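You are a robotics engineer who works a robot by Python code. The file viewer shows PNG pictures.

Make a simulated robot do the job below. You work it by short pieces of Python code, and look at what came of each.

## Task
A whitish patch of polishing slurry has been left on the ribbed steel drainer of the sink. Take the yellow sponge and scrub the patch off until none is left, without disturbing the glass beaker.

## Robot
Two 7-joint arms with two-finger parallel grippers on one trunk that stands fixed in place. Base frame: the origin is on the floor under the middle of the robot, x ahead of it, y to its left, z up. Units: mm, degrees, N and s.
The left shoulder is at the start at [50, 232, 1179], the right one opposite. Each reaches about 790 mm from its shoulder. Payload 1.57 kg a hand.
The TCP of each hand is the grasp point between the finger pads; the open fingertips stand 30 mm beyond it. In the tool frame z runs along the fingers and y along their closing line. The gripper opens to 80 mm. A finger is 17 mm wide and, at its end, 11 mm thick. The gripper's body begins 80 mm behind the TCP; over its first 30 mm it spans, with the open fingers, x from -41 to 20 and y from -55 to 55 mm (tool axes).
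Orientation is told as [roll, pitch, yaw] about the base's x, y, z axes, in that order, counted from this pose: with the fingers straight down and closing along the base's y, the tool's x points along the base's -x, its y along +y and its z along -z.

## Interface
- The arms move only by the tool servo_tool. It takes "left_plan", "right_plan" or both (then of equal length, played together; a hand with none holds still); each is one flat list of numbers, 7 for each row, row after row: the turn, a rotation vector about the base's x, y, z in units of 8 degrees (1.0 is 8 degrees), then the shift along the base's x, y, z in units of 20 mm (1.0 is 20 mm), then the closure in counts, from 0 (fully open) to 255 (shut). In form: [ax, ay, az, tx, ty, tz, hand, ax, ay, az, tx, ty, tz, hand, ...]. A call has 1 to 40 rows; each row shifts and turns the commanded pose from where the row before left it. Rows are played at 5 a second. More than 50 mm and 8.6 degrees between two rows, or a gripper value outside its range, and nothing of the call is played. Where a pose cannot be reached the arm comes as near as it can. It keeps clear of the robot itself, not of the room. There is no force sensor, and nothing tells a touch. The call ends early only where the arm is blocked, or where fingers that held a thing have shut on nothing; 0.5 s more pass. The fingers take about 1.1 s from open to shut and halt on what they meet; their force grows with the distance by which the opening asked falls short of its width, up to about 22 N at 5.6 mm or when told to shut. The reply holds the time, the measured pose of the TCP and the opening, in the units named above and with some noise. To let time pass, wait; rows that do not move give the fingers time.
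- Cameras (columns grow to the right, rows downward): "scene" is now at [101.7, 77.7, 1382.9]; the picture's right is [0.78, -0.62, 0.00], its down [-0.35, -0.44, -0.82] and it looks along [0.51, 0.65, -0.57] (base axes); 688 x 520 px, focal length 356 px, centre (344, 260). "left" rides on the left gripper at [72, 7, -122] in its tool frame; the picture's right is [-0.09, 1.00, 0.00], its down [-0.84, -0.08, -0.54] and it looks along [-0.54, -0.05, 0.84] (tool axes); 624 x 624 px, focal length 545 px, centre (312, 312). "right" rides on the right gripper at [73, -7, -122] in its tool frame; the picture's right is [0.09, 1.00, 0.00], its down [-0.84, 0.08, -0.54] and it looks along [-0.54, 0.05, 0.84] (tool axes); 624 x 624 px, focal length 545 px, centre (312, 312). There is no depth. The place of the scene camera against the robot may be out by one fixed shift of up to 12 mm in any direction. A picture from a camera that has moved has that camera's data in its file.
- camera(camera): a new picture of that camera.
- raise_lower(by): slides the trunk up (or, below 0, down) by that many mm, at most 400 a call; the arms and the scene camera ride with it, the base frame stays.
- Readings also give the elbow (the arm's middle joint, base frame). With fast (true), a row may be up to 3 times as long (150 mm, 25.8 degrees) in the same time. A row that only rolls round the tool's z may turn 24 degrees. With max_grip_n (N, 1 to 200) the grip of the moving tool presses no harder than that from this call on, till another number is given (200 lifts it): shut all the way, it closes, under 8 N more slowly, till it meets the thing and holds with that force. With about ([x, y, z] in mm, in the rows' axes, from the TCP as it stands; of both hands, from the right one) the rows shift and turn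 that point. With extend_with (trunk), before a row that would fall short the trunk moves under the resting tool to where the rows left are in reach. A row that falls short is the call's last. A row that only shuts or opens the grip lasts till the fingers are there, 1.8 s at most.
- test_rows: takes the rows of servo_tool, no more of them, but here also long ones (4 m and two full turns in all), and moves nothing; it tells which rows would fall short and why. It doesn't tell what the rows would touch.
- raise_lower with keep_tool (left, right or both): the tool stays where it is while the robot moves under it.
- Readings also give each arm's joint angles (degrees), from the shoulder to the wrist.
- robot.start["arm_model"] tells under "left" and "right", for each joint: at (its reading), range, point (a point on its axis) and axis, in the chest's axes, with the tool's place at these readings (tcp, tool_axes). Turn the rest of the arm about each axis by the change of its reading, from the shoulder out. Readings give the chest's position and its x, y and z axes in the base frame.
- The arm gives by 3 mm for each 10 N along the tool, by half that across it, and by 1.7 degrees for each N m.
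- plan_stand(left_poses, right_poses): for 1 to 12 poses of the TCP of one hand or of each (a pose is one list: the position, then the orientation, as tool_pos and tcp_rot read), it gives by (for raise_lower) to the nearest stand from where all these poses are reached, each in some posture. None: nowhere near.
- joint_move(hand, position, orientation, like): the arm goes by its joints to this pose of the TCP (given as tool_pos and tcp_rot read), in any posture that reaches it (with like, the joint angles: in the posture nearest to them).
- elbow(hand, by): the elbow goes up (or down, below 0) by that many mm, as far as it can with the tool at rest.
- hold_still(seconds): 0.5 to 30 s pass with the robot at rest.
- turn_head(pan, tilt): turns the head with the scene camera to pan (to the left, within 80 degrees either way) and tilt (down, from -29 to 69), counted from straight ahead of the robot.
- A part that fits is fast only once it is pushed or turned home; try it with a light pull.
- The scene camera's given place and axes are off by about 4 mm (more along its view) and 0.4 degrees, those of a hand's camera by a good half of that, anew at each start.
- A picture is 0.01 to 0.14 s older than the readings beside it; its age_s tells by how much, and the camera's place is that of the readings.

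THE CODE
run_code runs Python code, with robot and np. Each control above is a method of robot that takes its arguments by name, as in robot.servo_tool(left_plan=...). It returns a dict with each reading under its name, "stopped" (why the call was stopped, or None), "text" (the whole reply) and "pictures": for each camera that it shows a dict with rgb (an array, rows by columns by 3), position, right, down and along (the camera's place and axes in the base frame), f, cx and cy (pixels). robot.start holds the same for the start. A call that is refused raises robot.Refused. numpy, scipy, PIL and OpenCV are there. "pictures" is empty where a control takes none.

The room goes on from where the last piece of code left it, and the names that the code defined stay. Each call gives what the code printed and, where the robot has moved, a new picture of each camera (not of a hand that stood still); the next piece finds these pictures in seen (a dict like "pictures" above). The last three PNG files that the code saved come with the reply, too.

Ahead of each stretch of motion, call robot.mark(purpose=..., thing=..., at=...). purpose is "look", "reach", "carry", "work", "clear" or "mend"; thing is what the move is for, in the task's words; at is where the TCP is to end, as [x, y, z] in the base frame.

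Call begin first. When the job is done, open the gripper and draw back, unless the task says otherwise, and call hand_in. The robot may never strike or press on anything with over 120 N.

Request:
begin()

```text
The code runs in /workdir/runs/start0.
clock: 0.0
left_tool_pos: [251.1, 368.0, 1208.6]
left_tcp_rot: [0.0, -0.1, 0.1]
left_width: 80.1
left_joint angles: [23.6, 120.9, 9.9, 115.9, 132.8, -105.6, 28.3]
left_elbow: [5.8, 481.4, 1330.0]
right_tool_pos: [345.0, 44.2, 1209.7]
right_tcp_rot: [0.0, 0.0, 0.0]
right_width: 79.9
right_joint angles: [111.7, -0.3, -67.3, 79.8, -70.6, 114.6, -91.2]
right_elbow: [321.1, -212.2, 1296.6]
trunk travel left (down, up): [-347.0, 96.0]
chest position: [-0.0, -0.3, 1178.8]
chest axes: [[1.0, 0.0, 0.0], [0.0, 1.0, 0.0], [0.0, 0.0, 1.0]]
head pan, tilt: [51.5, 34.5]
at 0 s; pictures: scene, right, left
```

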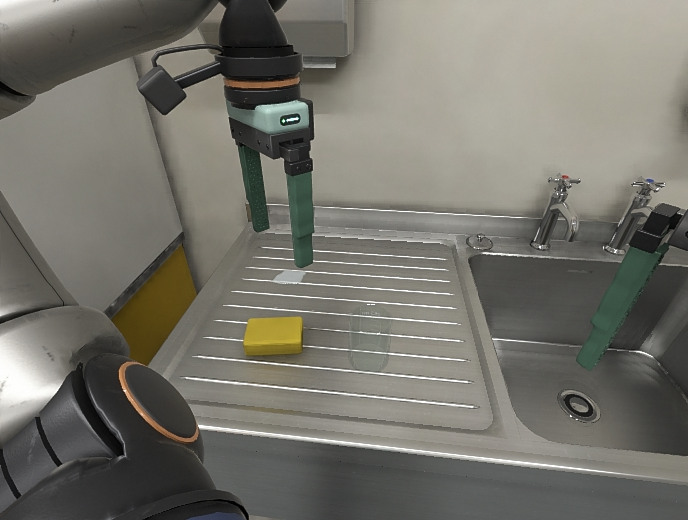

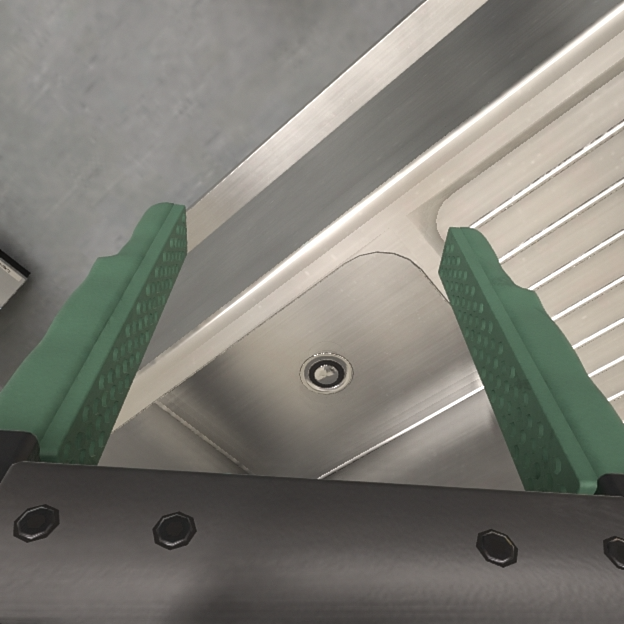

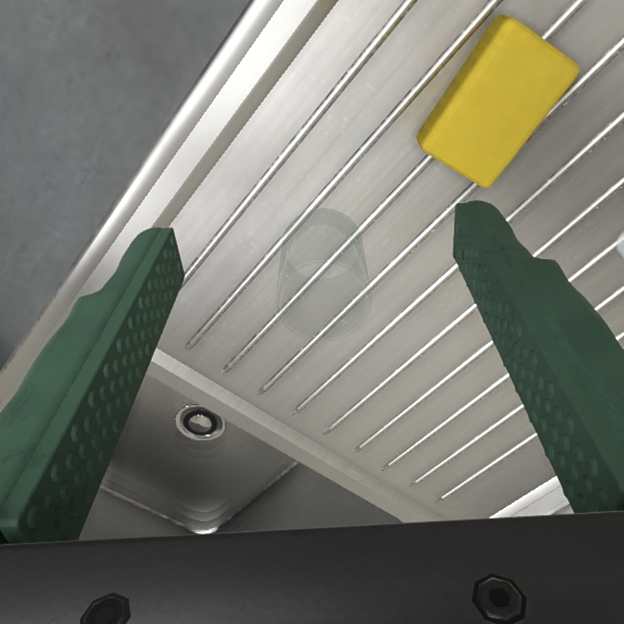

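```python
from PIL import Image
import cv2
S=robot.start
print(S.keys())
P0=S['pictures']
for k,v in P0.items():
    print(k,{a:(b if a!='rgb' else b.shape) for a,b in v.items()})
print(S['arm_model'])
def crop(p,box,s,name):
    im=Image.fromarray(np.asarray(p['rgb']).astype(np.uint8)).crop(box)
    im=im.resize((im.width*s,im.height*s),Image.BICUBIC); im.save(name)
crop(P0['scene'],(220,240,420,390),5,'a.png')
crop(P0['left'],(400,0,624,280),4,'b.png')
crop(P0['left'],(150,180,470,520),3,'c.png')
```

```text
dict_keys(['stopped', 'text', 'clock', 'left_tool_pos', 'left_tcp_rot', 'left_width', 'left_joint angles', 'left_elbow', 'right_tool_pos', 'right_tcp_rot', 'right_width', 'right_joint angles', 'right_elbow', 'trunk travel left (down, up)', 'chest position', 'chest axes', 'head pan, tilt', 'pictures', 'arm_model'])
scene {'position': array([ 101.7,   77.7, 1382.9]), 'right': array([ 0.7828, -0.6223,  0.    ]), 'down': array([-0.3525, -0.4433, -0.8241]), 'along': array([ 0.5129,  0.6451, -0.5664]), 'f': 356.1, 'cx': 344.0, 'cy': 260.0, 'age_s': 0.136, 'rgb': (520, 688, 3)}
right {'position': array([ 272.3,   38.3, 1330.7]), 'right': array([-0.0926,  0.9957, -0.0012]), 'down': array([0.8372, 0.0785, 0.5413]), 'along': array([ 0.5391,  0.0491, -0.8408]), 'f': 545.2, 'cx': 312.0, 'cy': 312.0, 'age_s': 0.124, 'rgb': (624, 624, 3)}
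left {'position': array([ 179.4,  372.3, 1330.1]), 'right': array([8.980e-02, 9.959e-01, 5.000e-04]), 'down': array([ 0.8358, -0.0756,  0.5438]), 'along': array([ 0.5417, -0.0484, -0.8392]), 'f': 545.2, 'cx': 312.0, 'cy': 312.0, 'age_s': 0.129, 'rgb': (624, 624, 3)}
{'left': {'at': [23.65, 120.93, 9.85, 115.94, 132.83, -105.59, 28.25], 'range': [[-66.0, 170.0], [-23.0, 147.0], [-147.0, 147.0], [2.0, 144.0], [-164.0, 164.0], [-115.0, 115.0], [-172.0, 172.0]], 'point': [[50.0, 167.7, 0.0], [50.0, 232.1, 0.0], [31.8, 307.9, 41.6], [6.2, 483.0, 149.2], [87.3, 456.2, 187.0], [251.8, 368.1, 239.4], [251.9, 368.1, 184.4]], 'axis': [[0.0, -1.0, 0.0], [0.916, 0.0, 0.4011], [0.2061, -0.8578, -0.4708], [0.4957, 0.5064, -0.7056], [-0.8488, 0.4543, -0.2704], [-0.4717, -0.8818, -0.0007], [-0.0018, 0.0002, 1.0]], 'slides': [False, False, False, False, False, False, False], 'tcp': [252.1, 368.1, 29.4], 'tool_axes': [[-1.0, -0.0019, -0.0018], [-0.0019, 1.0, -0.0002], [0.0018, -0.0002, -1.0]]}, 'right': {'at': [111.74, -0.31, -67.33, 79.83, -70.65, 114.58, -91.18], 'range': [[-66.0, 170.0], [-23.0, 147.0], [-147.0, 147.0], [2.0, 144.0], [-164.0, 164.0], [-115.0, 115.0], [-172.0, 172.0]], 'point': [[50.0, -167.7, 0.0], [50.0, -232.1, 0.0], [132.1, -231.6, 32.7], [320.6, -212.0, 116.2], [341.1, -132.3, 160.2], [344.8, 43.9, 240.8], [344.8, 43.9, 185.8]], 'axis': [[0.0, -1.0, 0.0], [0.3703, 0.0, -0.9289], [0.9289, 0.0055, 0.3703], [-0.3397, -0.3855, 0.8579], [0.0189, 0.9092, 0.416], [-0.9998, 0.0209, -0.0003], [0.0003, 0.0001, -1.0]], 'slides': [False, False, False, False, False, False, False], 'tcp': [344.9, 44.0, 30.8], 'tool_axes': [[-1.0, 0.0003, -0.0003], [0.0003, 1.0, 0.0001], [0.0003, 0.0001, -1.0]]}}
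at 0 s; pictures: a.png, b.png, c.png
```

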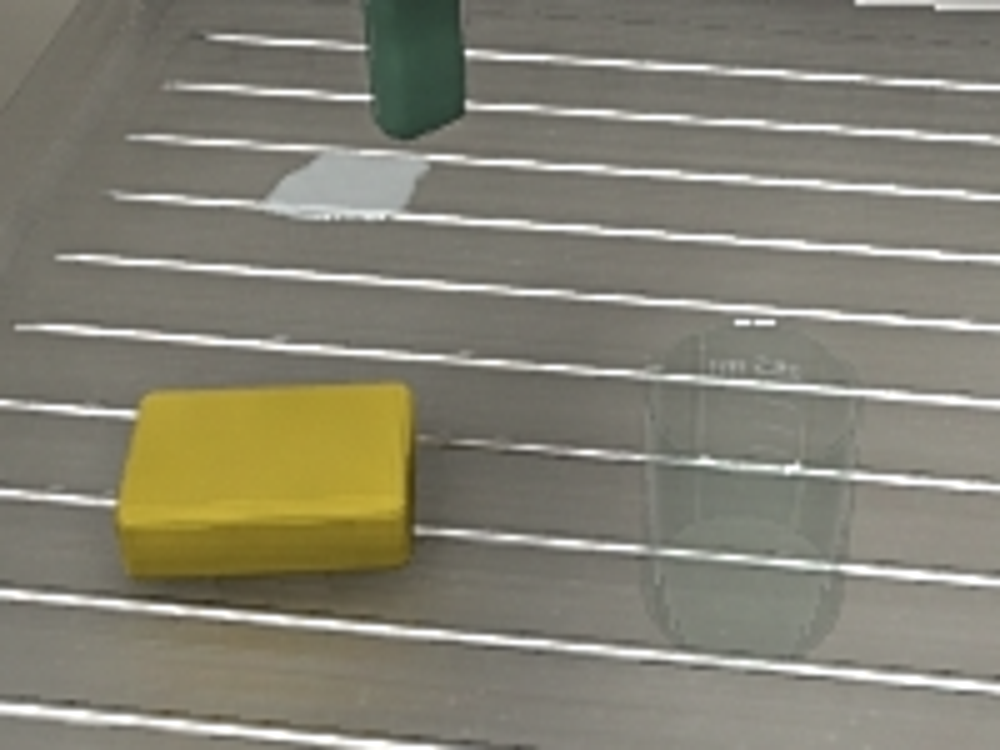

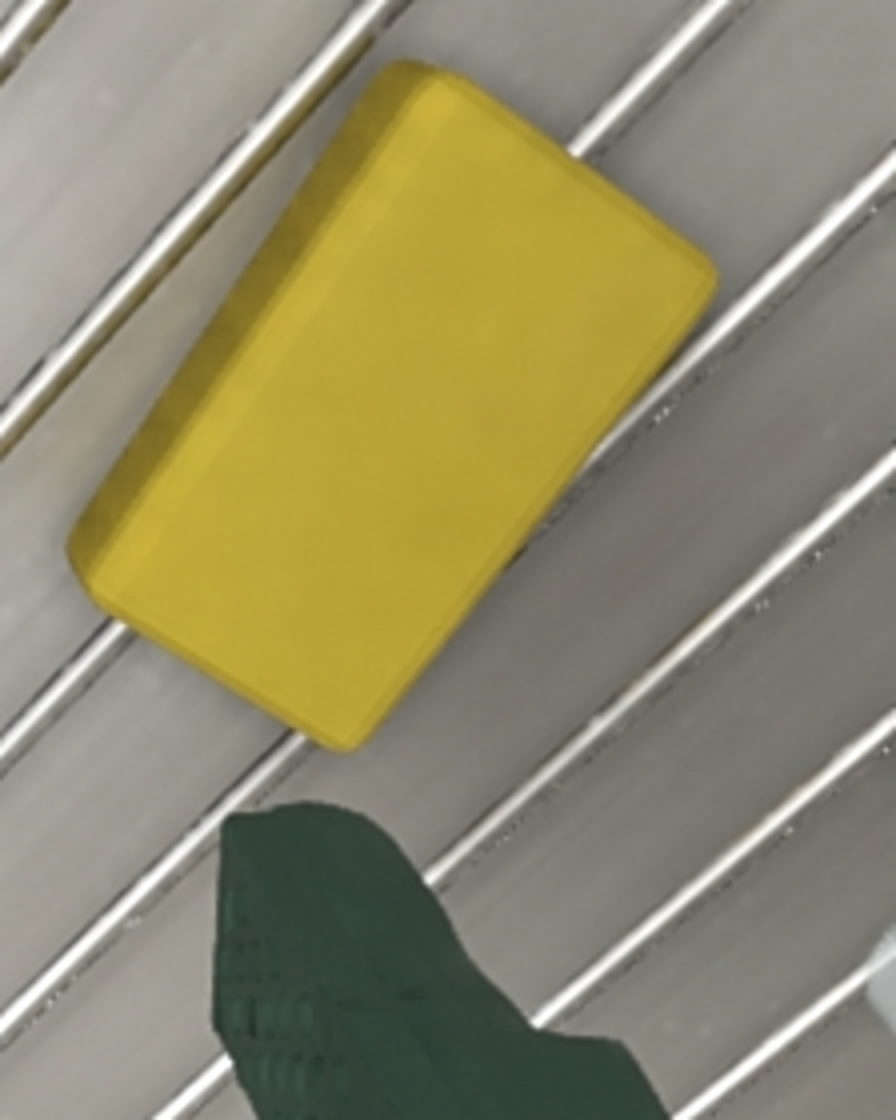

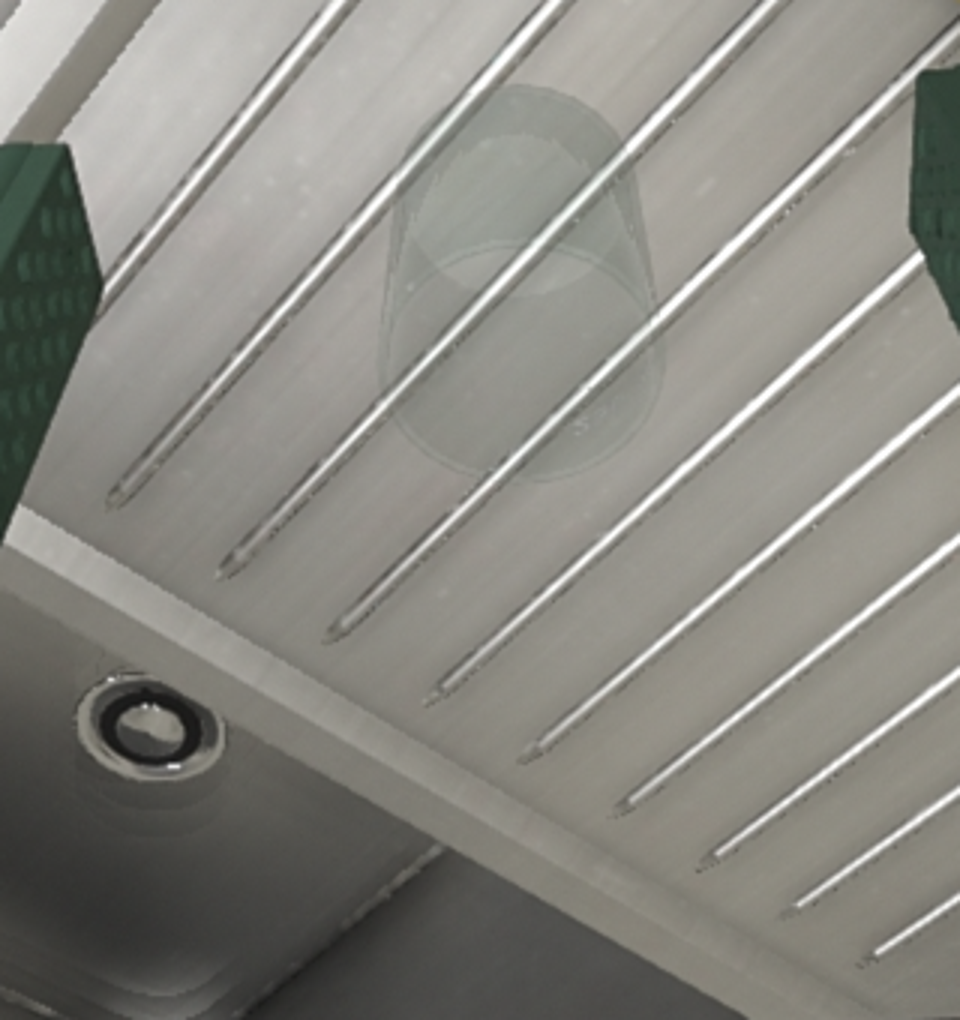

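```python
def ray(p,u,v):
    d=p['along']+p['right']*(u-p['cx'])/p['f']+p['down']*(v-p['cy'])/p['f']
    return np.array(p['position'],float),d/np.linalg.norm(d)
def tri(*obs):
    A=np.zeros((3,3));b=np.zeros(3);R=[]
    for p,u,v in obs:
        o,d=ray(p,u,v);M=np.eye(3)-np.outer(d,d);A+=M;b+=M@o;R.append((o,M))
    x=np.linalg.solve(A,b)
    return x.round(1),[round(float(np.linalg.norm(M@(x-o))),1) for o,M in R]
def onz(p,u,v,z):
    o,d=ray(p,u,v);return o+d*(z-o[2])/d[2]
def proj(p,X):
    d=np.asarray(X,float)-p['position'];z=d@p['along']
    return np.stack([p['cx']+p['f']*(d@p['right'])/z,p['cy']+p['f']*(d@p['down'])/z],-1)
sc,lf,rt=P0['scene'],P0['left'],P0['right']
for s,l in [((145,392),(718,272)),((410,383),(350,752)),((408,505),(98,590)),((118,513),(440,78))]:
    print(tri((sc,220+s[0]/5,240+s[1]/5),(lf,400+l[0]/4,l[1]/4)))
print()
for s,l in zip([(479,407),(473,382),(469,360),(464,340),(461,323),(457,308),(454,294),(451,281),(448,270)],[(187,348),(223,372),(259,393),(293,415),(324,434),(354,452),(383,469),(411,485),(438,501)]):
    print(tri((sc,*s),(lf,*l)))
print(tri((sc,578,405),(lf,200,422),(rt,326,373)))
crop(sc,(400,230,520,440),5,'a.png')
```

```text
(array([256. , 542.4, 941.5]), [0.6, 0.6])
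(array([333.6, 489.7, 939.5]), [0.1, 0.1])
(array([300.8, 442.4, 938.3]), [1.1, 1.1])
(array([222.8, 492.7, 945. ]), [0.5, 0.5])

(array([501.5, 210. , 859. ]), [12.9, 12.9])
(array([531.6, 243.8, 864.8]), [13.6, 13.6])
(array([567. , 277.7, 863.3]), [12.7, 12.7])
(array([597.8, 312.1, 868.1]), [13.4, 13.4])
(array([631.4, 344.5, 868.2]), [12.9, 12.9])
(array([661.2, 377.4, 870.3]), [13.4, 13.4])
(array([694. , 410.8, 870.5]), [13.1, 13.1])
(array([726. , 444.6, 871.4]), [12.5, 12.5])
(array([758.1, 478.4, 871.3]), [13.6, 13.6])
(array([835. , 118.1, 635.9]), [5.9, 2.1, 5.4])
at 0 s; pictures: a.png
```

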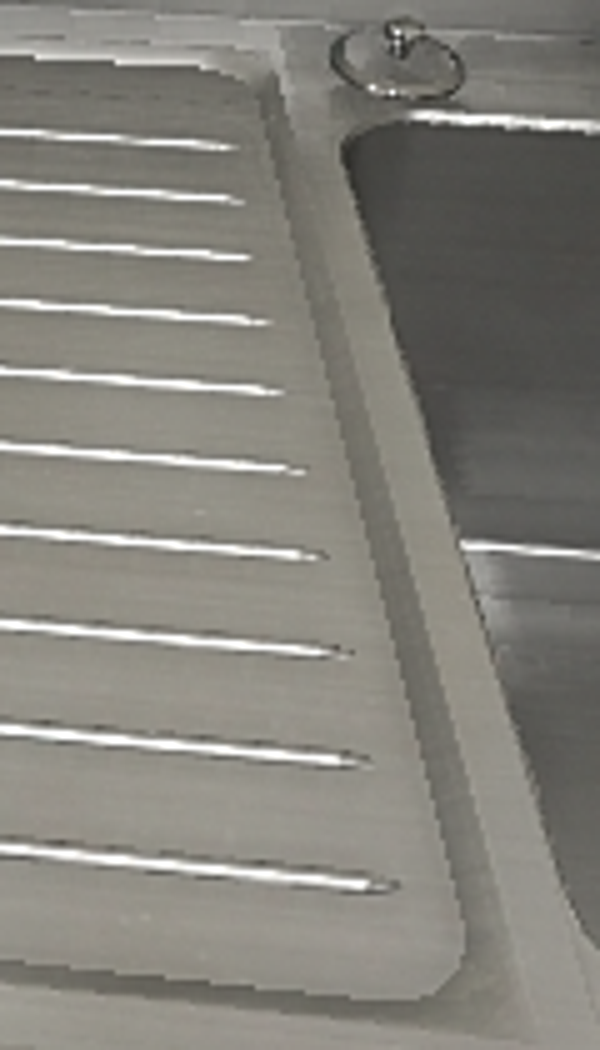

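```python
se=[(400+a/5,230+b/5) for a,b in [(400,885),(373,762),(352,653),(330,557),(307,470),(287,393),(272,322),(255,258),(246,200),(237,146)]]
le=[(150+a/3,180+b/3) for a,b in [(108,507),(218,578),(325,643),(424,706),(518,765),(610,819),(697,870),(780,918),(858,966)]]
E=[]
for s,l in zip(se[1:],le):
    x,r=tri((sc,*s),(lf,*l));E.append(x);print(x,r)
E=np.array(E);d=E[-1]-E[0];print(np.linalg.norm(d)/8,np.degrees(np.arctan2(d[1],d[0])))
for z in (905,912):
    print(z)
    for n,(a,b) in dict(p1=(322,152),p2=(430,160),p3=(405,213),p4=(263,207),bk=(740,595),rl1=(200,37),rl2=(162,86),rl3=(125,137),rl4=(105,194),rl5=(55,257),rl6=(12,327),sb1=(128,577),sb2=(408,566)).items():
        print(n,onz(sc,220+a/5,240+b/5,z).round(1))
    print('bk left',onz(lf,150+518/3,180+190/3,z).round(1))
def ortho(p,z,x0,x1,y0,y1,s,name=None):
    xs=np.arange(x0,x1,1/s);ys=np.arange(y1,y0,-1/s)
    X,Y=np.meshgrid(xs,ys);uv=proj(p,np.stack([X,Y,np.full_like(X,z)],-1)).astype(np.float32)
    im=cv2.remap(np.asarray(p['rgb']).astype(np.uint8),uv[...,0]-.5,uv[...,1]-.5,cv2.INTER_CUBIC)
    if name: Image.fromarray(im).save(name)
    return im
a=ortho(sc,908,100,650,200,800,1.6,'a.png');b=ortho(lf,908,100,650,200,800,1.6,'b.png')
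```

```text
[479.6 224.6 911.4] [1.0, 1.0]
[511.2 254.3 911.3] [1.3, 1.3]
[542.7 285.1 910.2] [1.7, 1.7]
[571.2 315.7 912.5] [2.5, 2.5]
[599.8 345.9 914. ] [3.3, 3.3]
[631.3 376.9 913. ] [3.2, 3.2]
[660.1 407.7 913.8] [3.4, 3.4]
[694.8 439.1 910.4] [2.9, 2.9]
[728.2 470.2 909. ] [2.7, 2.7]
43.6833563843256 44.65219500761086
905
p1 [402.4 673.6 905. ]
p2 [437.5 638.  905. ]
p3 [407.6 612.3 905. ]
p4 [361.4 654.4 905. ]
bk [382.6 366.  905. ]
rl1 [404.8 796.1 905. ]
rl2 [370.  767.9 905. ]
rl3 [337.5 740.2 905. ]
rl4 [311.6 705.9 905. ]
rl5 [276.2 678.6 905. ]
rl6 [244.5 647.9 905. ]
sb1 [224.4 501.6 905. ]
sb2 [301.8 446.3 905. ]
bk left [384.6 363.2 905. ]
912
p1 [398.  664.9 912. ]
p2 [432.6 629.8 912. ]
p3 [403.1 604.5 912. ]
p4 [357.6 645.9 912. ]
bk [378.5 361.8 912. ]
rl1 [400.3 785.6 912. ]
rl2 [366.  757.8 912. ]
rl3 [334.1 730.5 912. ]
rl4 [308.5 696.7 912. ]
rl5 [273.7 669.8 912. ]
rl6 [242.4 639.5 912. ]
sb1 [222.6 495.4 912. ]
sb2 [298.9 440.9 912. ]
bk left [381.2 363.4 912. ]
at 0 s; pictures: a.png, b.png
```

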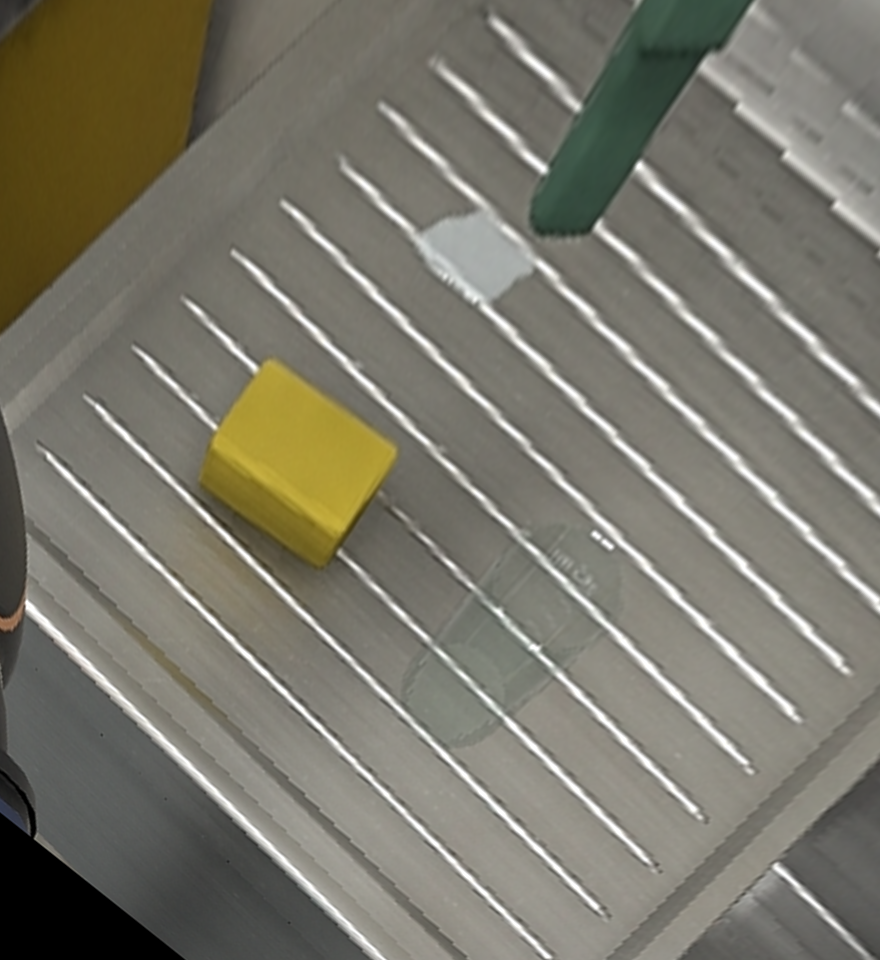

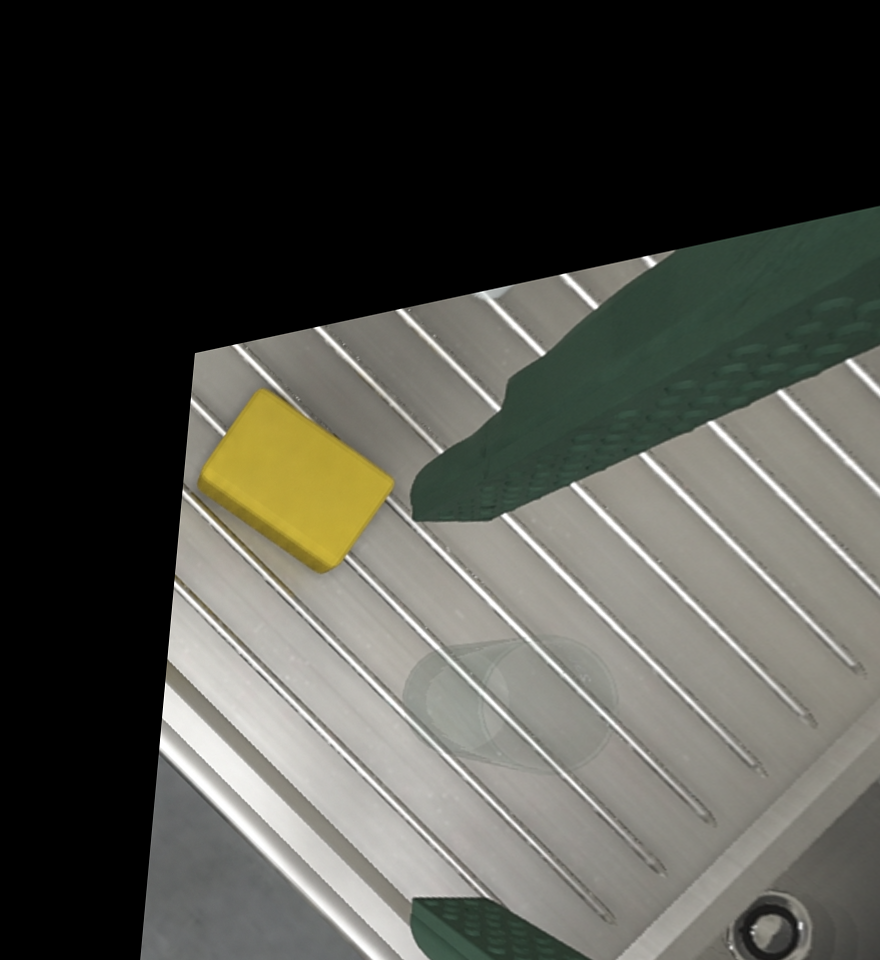

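```python
from scipy.spatial.transform import Rotation as Rot
cmd={'p':np.array(S['left_tool_pos'],float),'R':Rot.from_euler('xyz',S['left_tcp_rot'],degrees=True)}
def ease(n):
    t=np.arange(1,n+1)/n;return 0.5-0.5*np.cos(np.pi*t)
def Ry(yaw):return Rot.from_euler('z',yaw,degrees=True)
def rows_from(poses,start=None):
    p,R=(cmd['p'],cmd['R']) if start is None else start;out=[]
    for q,Q,h in poses:
        out+=list(np.degrees((Q*R.inv()).as_rotvec())/8)+list((np.asarray(q)-p)/20)+[h];p,R=np.asarray(q,float),Q
    return [float(x) for x in out]
def line(p0,R0,p1,R1,n,h):
    rv=(R1*R0.inv()).as_rotvec()
    return [(np.asarray(p0)+(np.asarray(p1,float)-p0)*s,Rot.from_rotvec(rv*s)*R0,h) for s in ease(n)]
def show(r):
    print({k:r[k] for k in ['stopped','clock','left_tool_pos','left_tcp_rot','left_width','left_elbow','left_joint angles','chest position']})
def play(poses,**kw):
    r=robot.servo_tool(left_plan=rows_from(poses),**kw)
    cmd['p'],cmd['R']=np.asarray(poses[-1][0],float),poses[-1][1];show(r);print('cmd',cmd['p'].round(1));return r
pre=np.array([278,492,1020.])
ps=line(cmd['p'],cmd['R'],pre,Ry(-33.5),10,0)
test=ps+[([278,492,951],Ry(-33.5),0),([278,492,990],Ry(-33.5),0),([398,637,990],Ry(-45),0),([398,637,945],Ry(-45),0),([368,667,945],Ry(-45),0),([428,607,945],Ry(-45),0)]
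print(robot.test_rows(left_plan=rows_from(test))['text'])
# wall corner, assuming the back wall ~ 950 along the 45° axis
for px in [(185,235),(250,205),(300,60),(350,55)]:
    o,d=ray(sc,*px);n=np.array([1,1,0])/2**.5;X=o+d*(950-o@n)/(d@n);print(px,X.round(),((X[0]-X[1])/2**.5).round())
```

```text
every row is in reach
(185, 235) [ 293. 1050.  865.] -535.0
(250, 205) [441. 903. 970.] -327.0
(300, 60) [ 553.  791. 1307.] -168.0
(350, 55) [ 626.  718. 1317.] -65.0
at 0 s; pictures: scene
```

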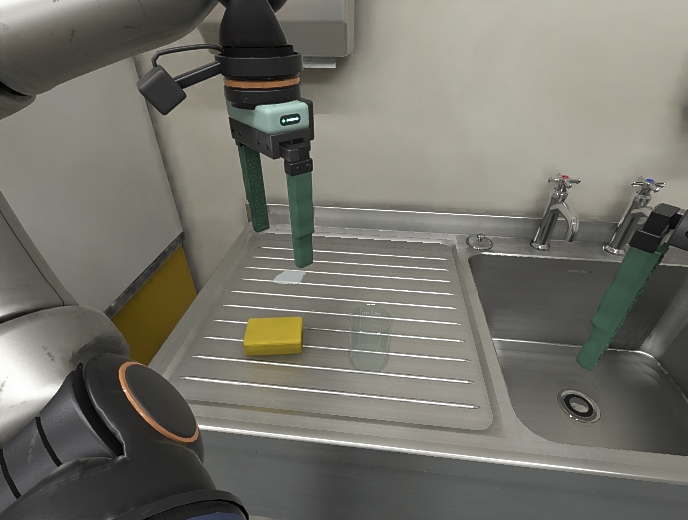

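```python
robot.mark(purpose="reach",thing="yellow sponge",at=[278,492,951])
r=play(ps)
```

```text
{'stopped': None, 'clock': 2.4, 'left_tool_pos': [279.5, 492.4, 1019.3], 'left_tcp_rot': [-0.2, 0.1, -33.5], 'left_width': 80.1, 'left_elbow': [-6.2, 508.0, 1264.8], 'left_joint angles': [41.6, 112.0, -45.2, 113.5, 104.7, -82.4, -26.3], 'chest position': [0.2, -0.4, 1179.5]}
cmd [ 278.  492. 1020.]
at 2 s; pictures: scene, left
```

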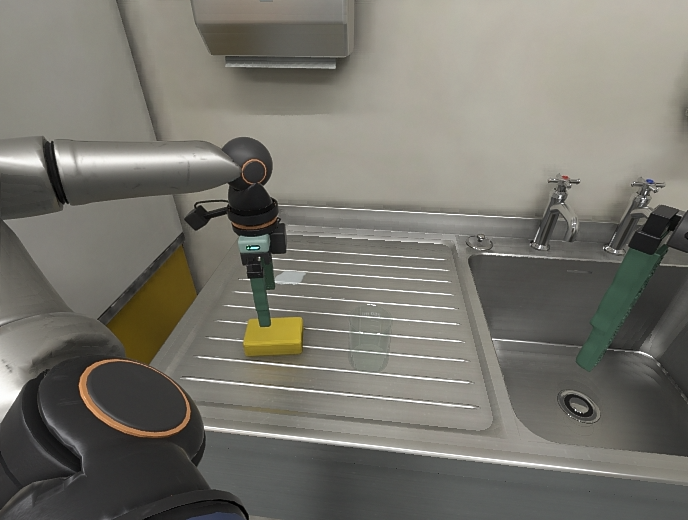

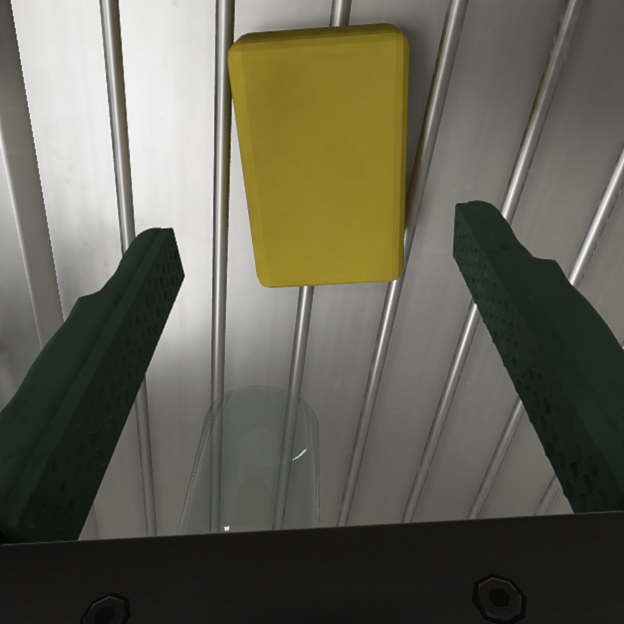

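```python
l1=seen['left'];s1=seen['scene']
print({a:b for a,b in l1.items() if a!='rgb'})
crop(l1,(200,0,440,310),4,'a.png')
def ymask(p):
    hsv=cv2.cvtColor(np.asarray(p['rgb']).astype(np.uint8),cv2.COLOR_RGB2HSV)
    m=((hsv[...,0]>18)&(hsv[...,0]<35)&(hsv[...,1]>130)&(hsv[...,2]>40)).astype(np.uint8)
    c=max(cv2.findContours(m,cv2.RETR_EXTERNAL,cv2.CHAIN_APPROX_NONE)[0],key=cv2.contourArea)
    return c[:,0,:].astype(float)+.5
from scipy.optimize import least_squares
angs=np.radians(np.arange(0,360,3));D=np.stack([np.cos(angs),np.sin(angs)],1)
g=np.random.default_rng(0).normal(size=(400,3));g/=np.linalg.norm(g,axis=1)[:,None]
def boxpts(q):
    x,y,z,yaw,L,W,H,rr=q
    pts=np.sign(g)*(np.array([L,W,H])/2-rr)+g*rr
    return Ry(yaw).apply(pts)+[x,y,z]
def fit(views):
    sup=[(ymask(p)@D.T).max(0)+.5 for p in views]
    f=lambda q:np.concatenate([(proj(p,boxpts(q))@D.T).max(0)-s for p,s in zip(views,sup)])
    o=least_squares(f,[278,492,926,-33.5,95,62,30,4]);return o.x.round(1),np.sqrt(np.mean(o.fun**2))
print(fit([lf,l1]));print(fit([lf,l1,sc]))
ims=[]
for z in (905,910,915):
    a=ortho(lf,z,200,400,380,580,2);b=ortho(l1,z,200,400,380,580,2)
    ims.append(np.dstack([a[...,1],b[...,1],b[...,1]]))
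Image.fromarray(np.hstack(ims)).save('b.png')
```

```text
{'position': array([ 222.4,  537.4, 1140.1]), 'right': array([ 0.6278,  0.7784, -0.0016]), 'down': array([ 0.6542, -0.5265,  0.543 ]), 'along': array([ 0.4219, -0.342 , -0.8397]), 'f': 545.2, 'cx': 312.0, 'cy': 312.0, 'age_s': 0.103}
(array([281.1, 495.5, 917.8, -35.4, 102. ,  70.5,  35.7,  11.4]), np.float64(1.9236987291867804))
(array([264.1, 504.3, 949.3, -35.8,  75.3,  53.7,  88.6,  10.7]), np.float64(48.01452320622043))
at 2 s; pictures: a.png, b.png
```

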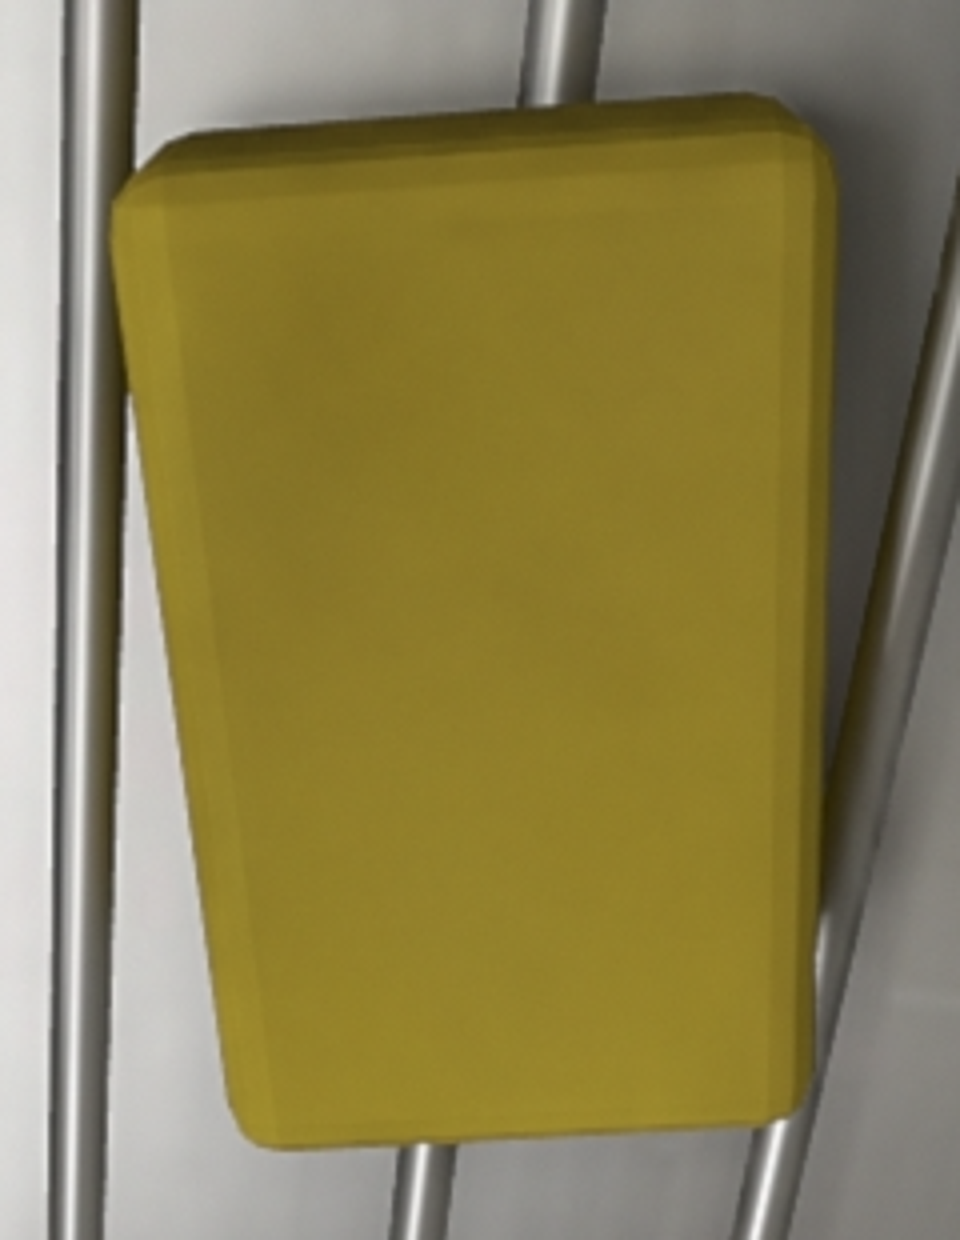

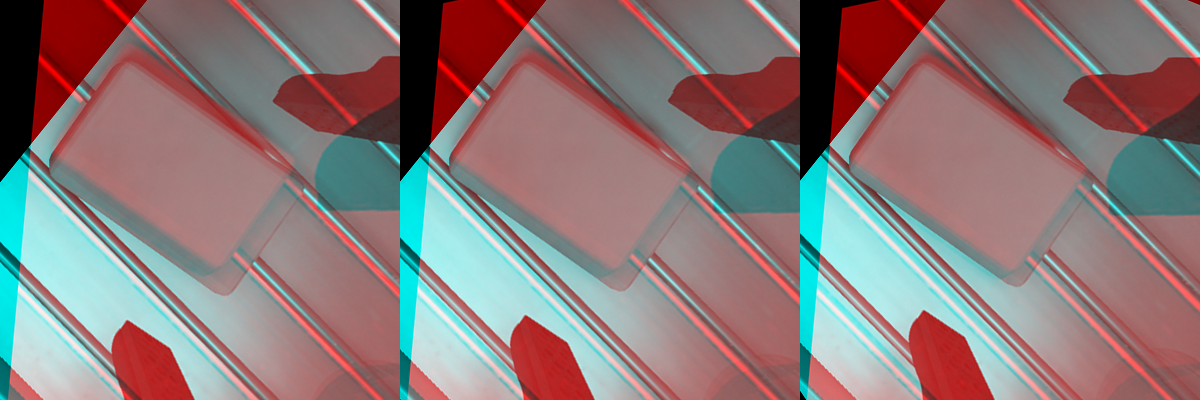

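```python
def ymask(p,seed=None):
    hsv=cv2.cvtColor(np.asarray(p['rgb']).astype(np.uint8),cv2.COLOR_RGB2HSV)
    m=((hsv[...,0]>18)&(hsv[...,0]<35)&(hsv[...,1]>120)&(hsv[...,2]>30)).astype(np.uint8)
    cs=cv2.findContours(m,cv2.RETR_EXTERNAL,cv2.CHAIN_APPROX_NONE)[0]
    c=max(cs,key=cv2.contourArea) if seed is None else max(cs,key=lambda c:cv2.pointPolygonTest(c,seed,True))
    return c[:,0,:].astype(float)+.5
for i in range(4):
    r=robot.camera(camera='left');p=r['pictures']['left'];print(r.get('left_tool_pos'),r.get('left_tcp_rot'),p['position'],p['along'],p['right'])
def ortho2(p,z,a0,a1,b0,b1,s,name=None,th=-45):
    # a along the ribs (to the right), b across (toward the wall)
    ea=np.array([np.cos(np.radians(th)),np.sin(np.radians(th)),0]);eb=np.array([-ea[1],ea[0],0])
    A,B=np.meshgrid(np.arange(a0,a1,1/s),np.arange(b1,b0,-1/s))
    uv=proj(p,A[...,None]*ea+B[...,None]*eb+[0,0,z]).astype(np.float32)
    im=cv2.remap(np.asarray(p['rgb']).astype(np.uint8),uv[...,0]-.5,uv[...,1]-.5,cv2.INTER_CUBIC)
    if name: Image.fromarray(im).save(name)
    return im
Image.fromarray(np.hstack([ortho2(p,911,-240,0,380,780,2) for p in (lf,l1,sc)])).save('a.png')
Image.fromarray(np.hstack([ortho2(p,938,-220,-80,480,610,3.5) for p in (lf,l1,sc)])).save('b.png')
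```

```text
None None [ 222.4  537.4 1140.1] [ 0.4219 -0.342  -0.8397] [ 0.6278  0.7784 -0.0016]
None None [ 222.4  537.4 1140.1] [ 0.4219 -0.342  -0.8397] [ 0.6278  0.7784 -0.0016]
None None [ 222.4  537.4 1140.1] [ 0.4219 -0.342  -0.8397] [ 0.6278  0.7784 -0.0016]
None None [ 222.4  537.4 1140.1] [ 0.4219 -0.342  -0.8397] [ 0.6278  0.7784 -0.0016]
at 2 s; pictures: a.png, b.png
```

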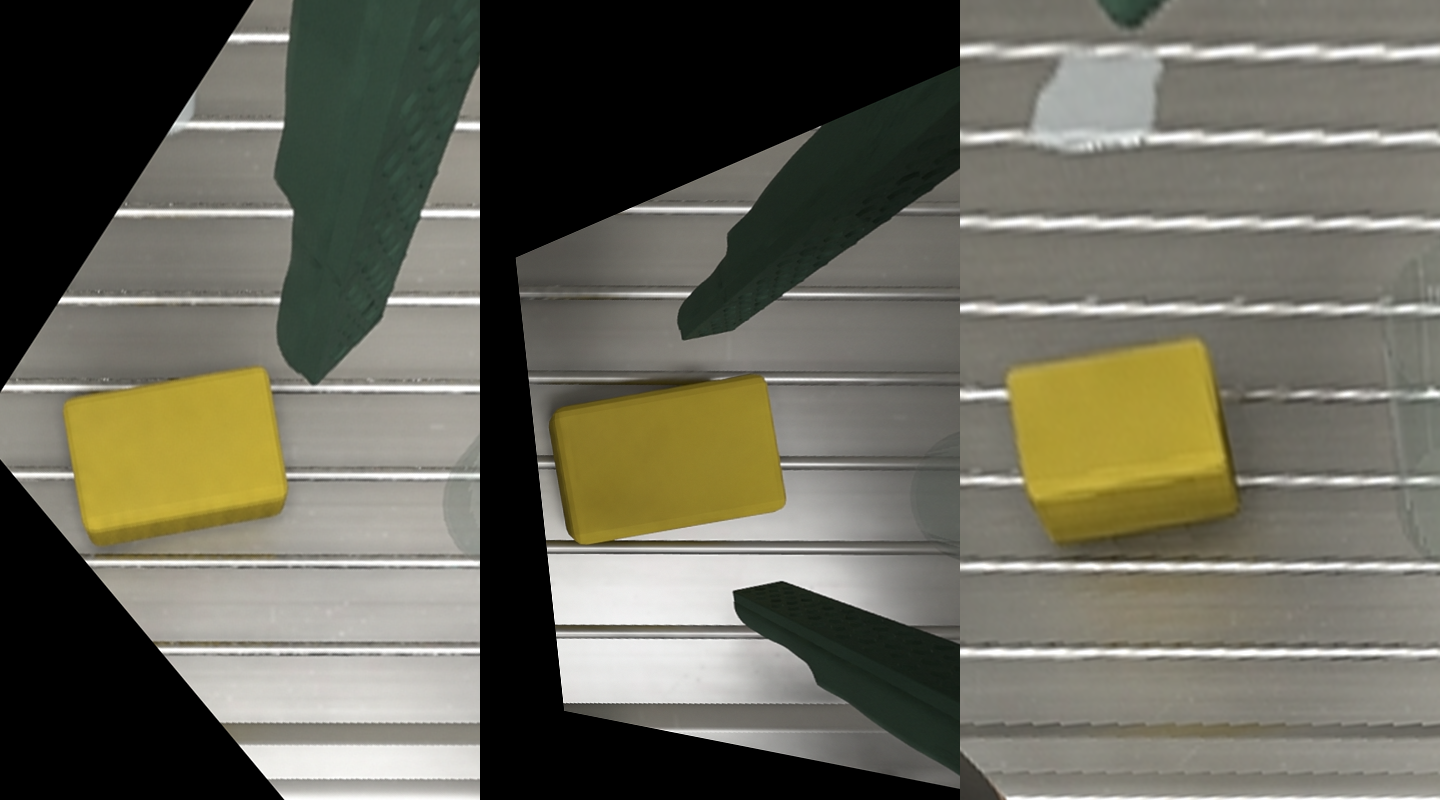

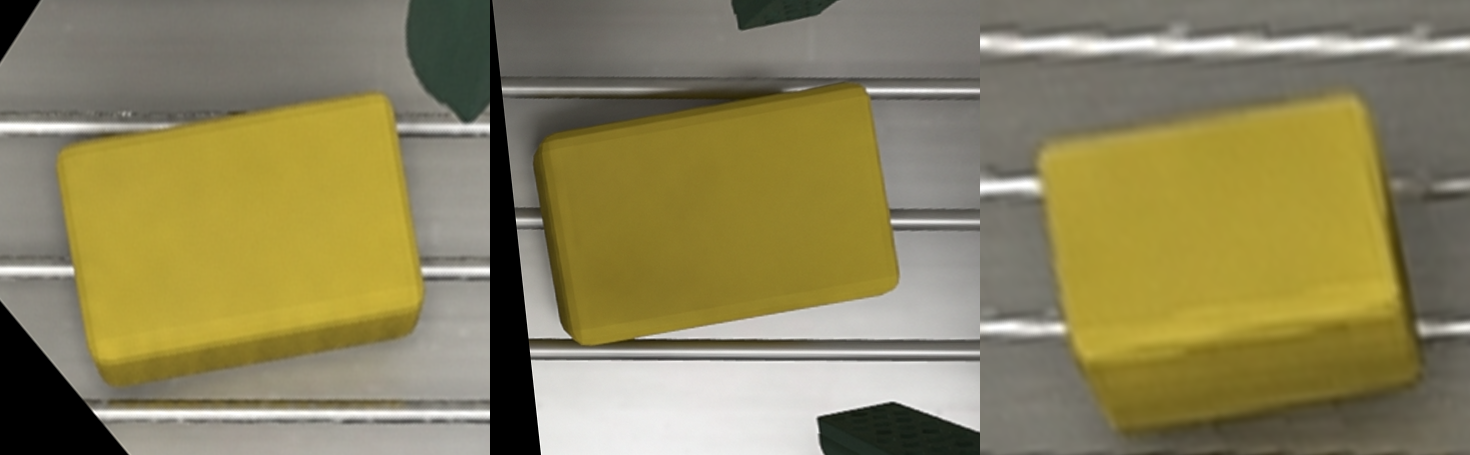

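```python
ea=np.array([1,-1,0])/2**.5;eb=np.array([1,1,0])/2**.5
def AB(a,b,z):return a*ea+b*eb+np.array([0,0,z])
crop(l1,(0,0,624,310),2,'a.png')
Image.fromarray(np.hstack([ortho2(p,911,-90,-30,420,690,5) for p in (lf,l1,sc)]+[ortho2(p,911,-170,-130,420,690,5) for p in (lf,l1,sc)])).save('b.png')
crop(s1,(220,230,330,370),8,'c.png')
```

```text
at 2 s; pictures: a.png, b.png, c.png
```

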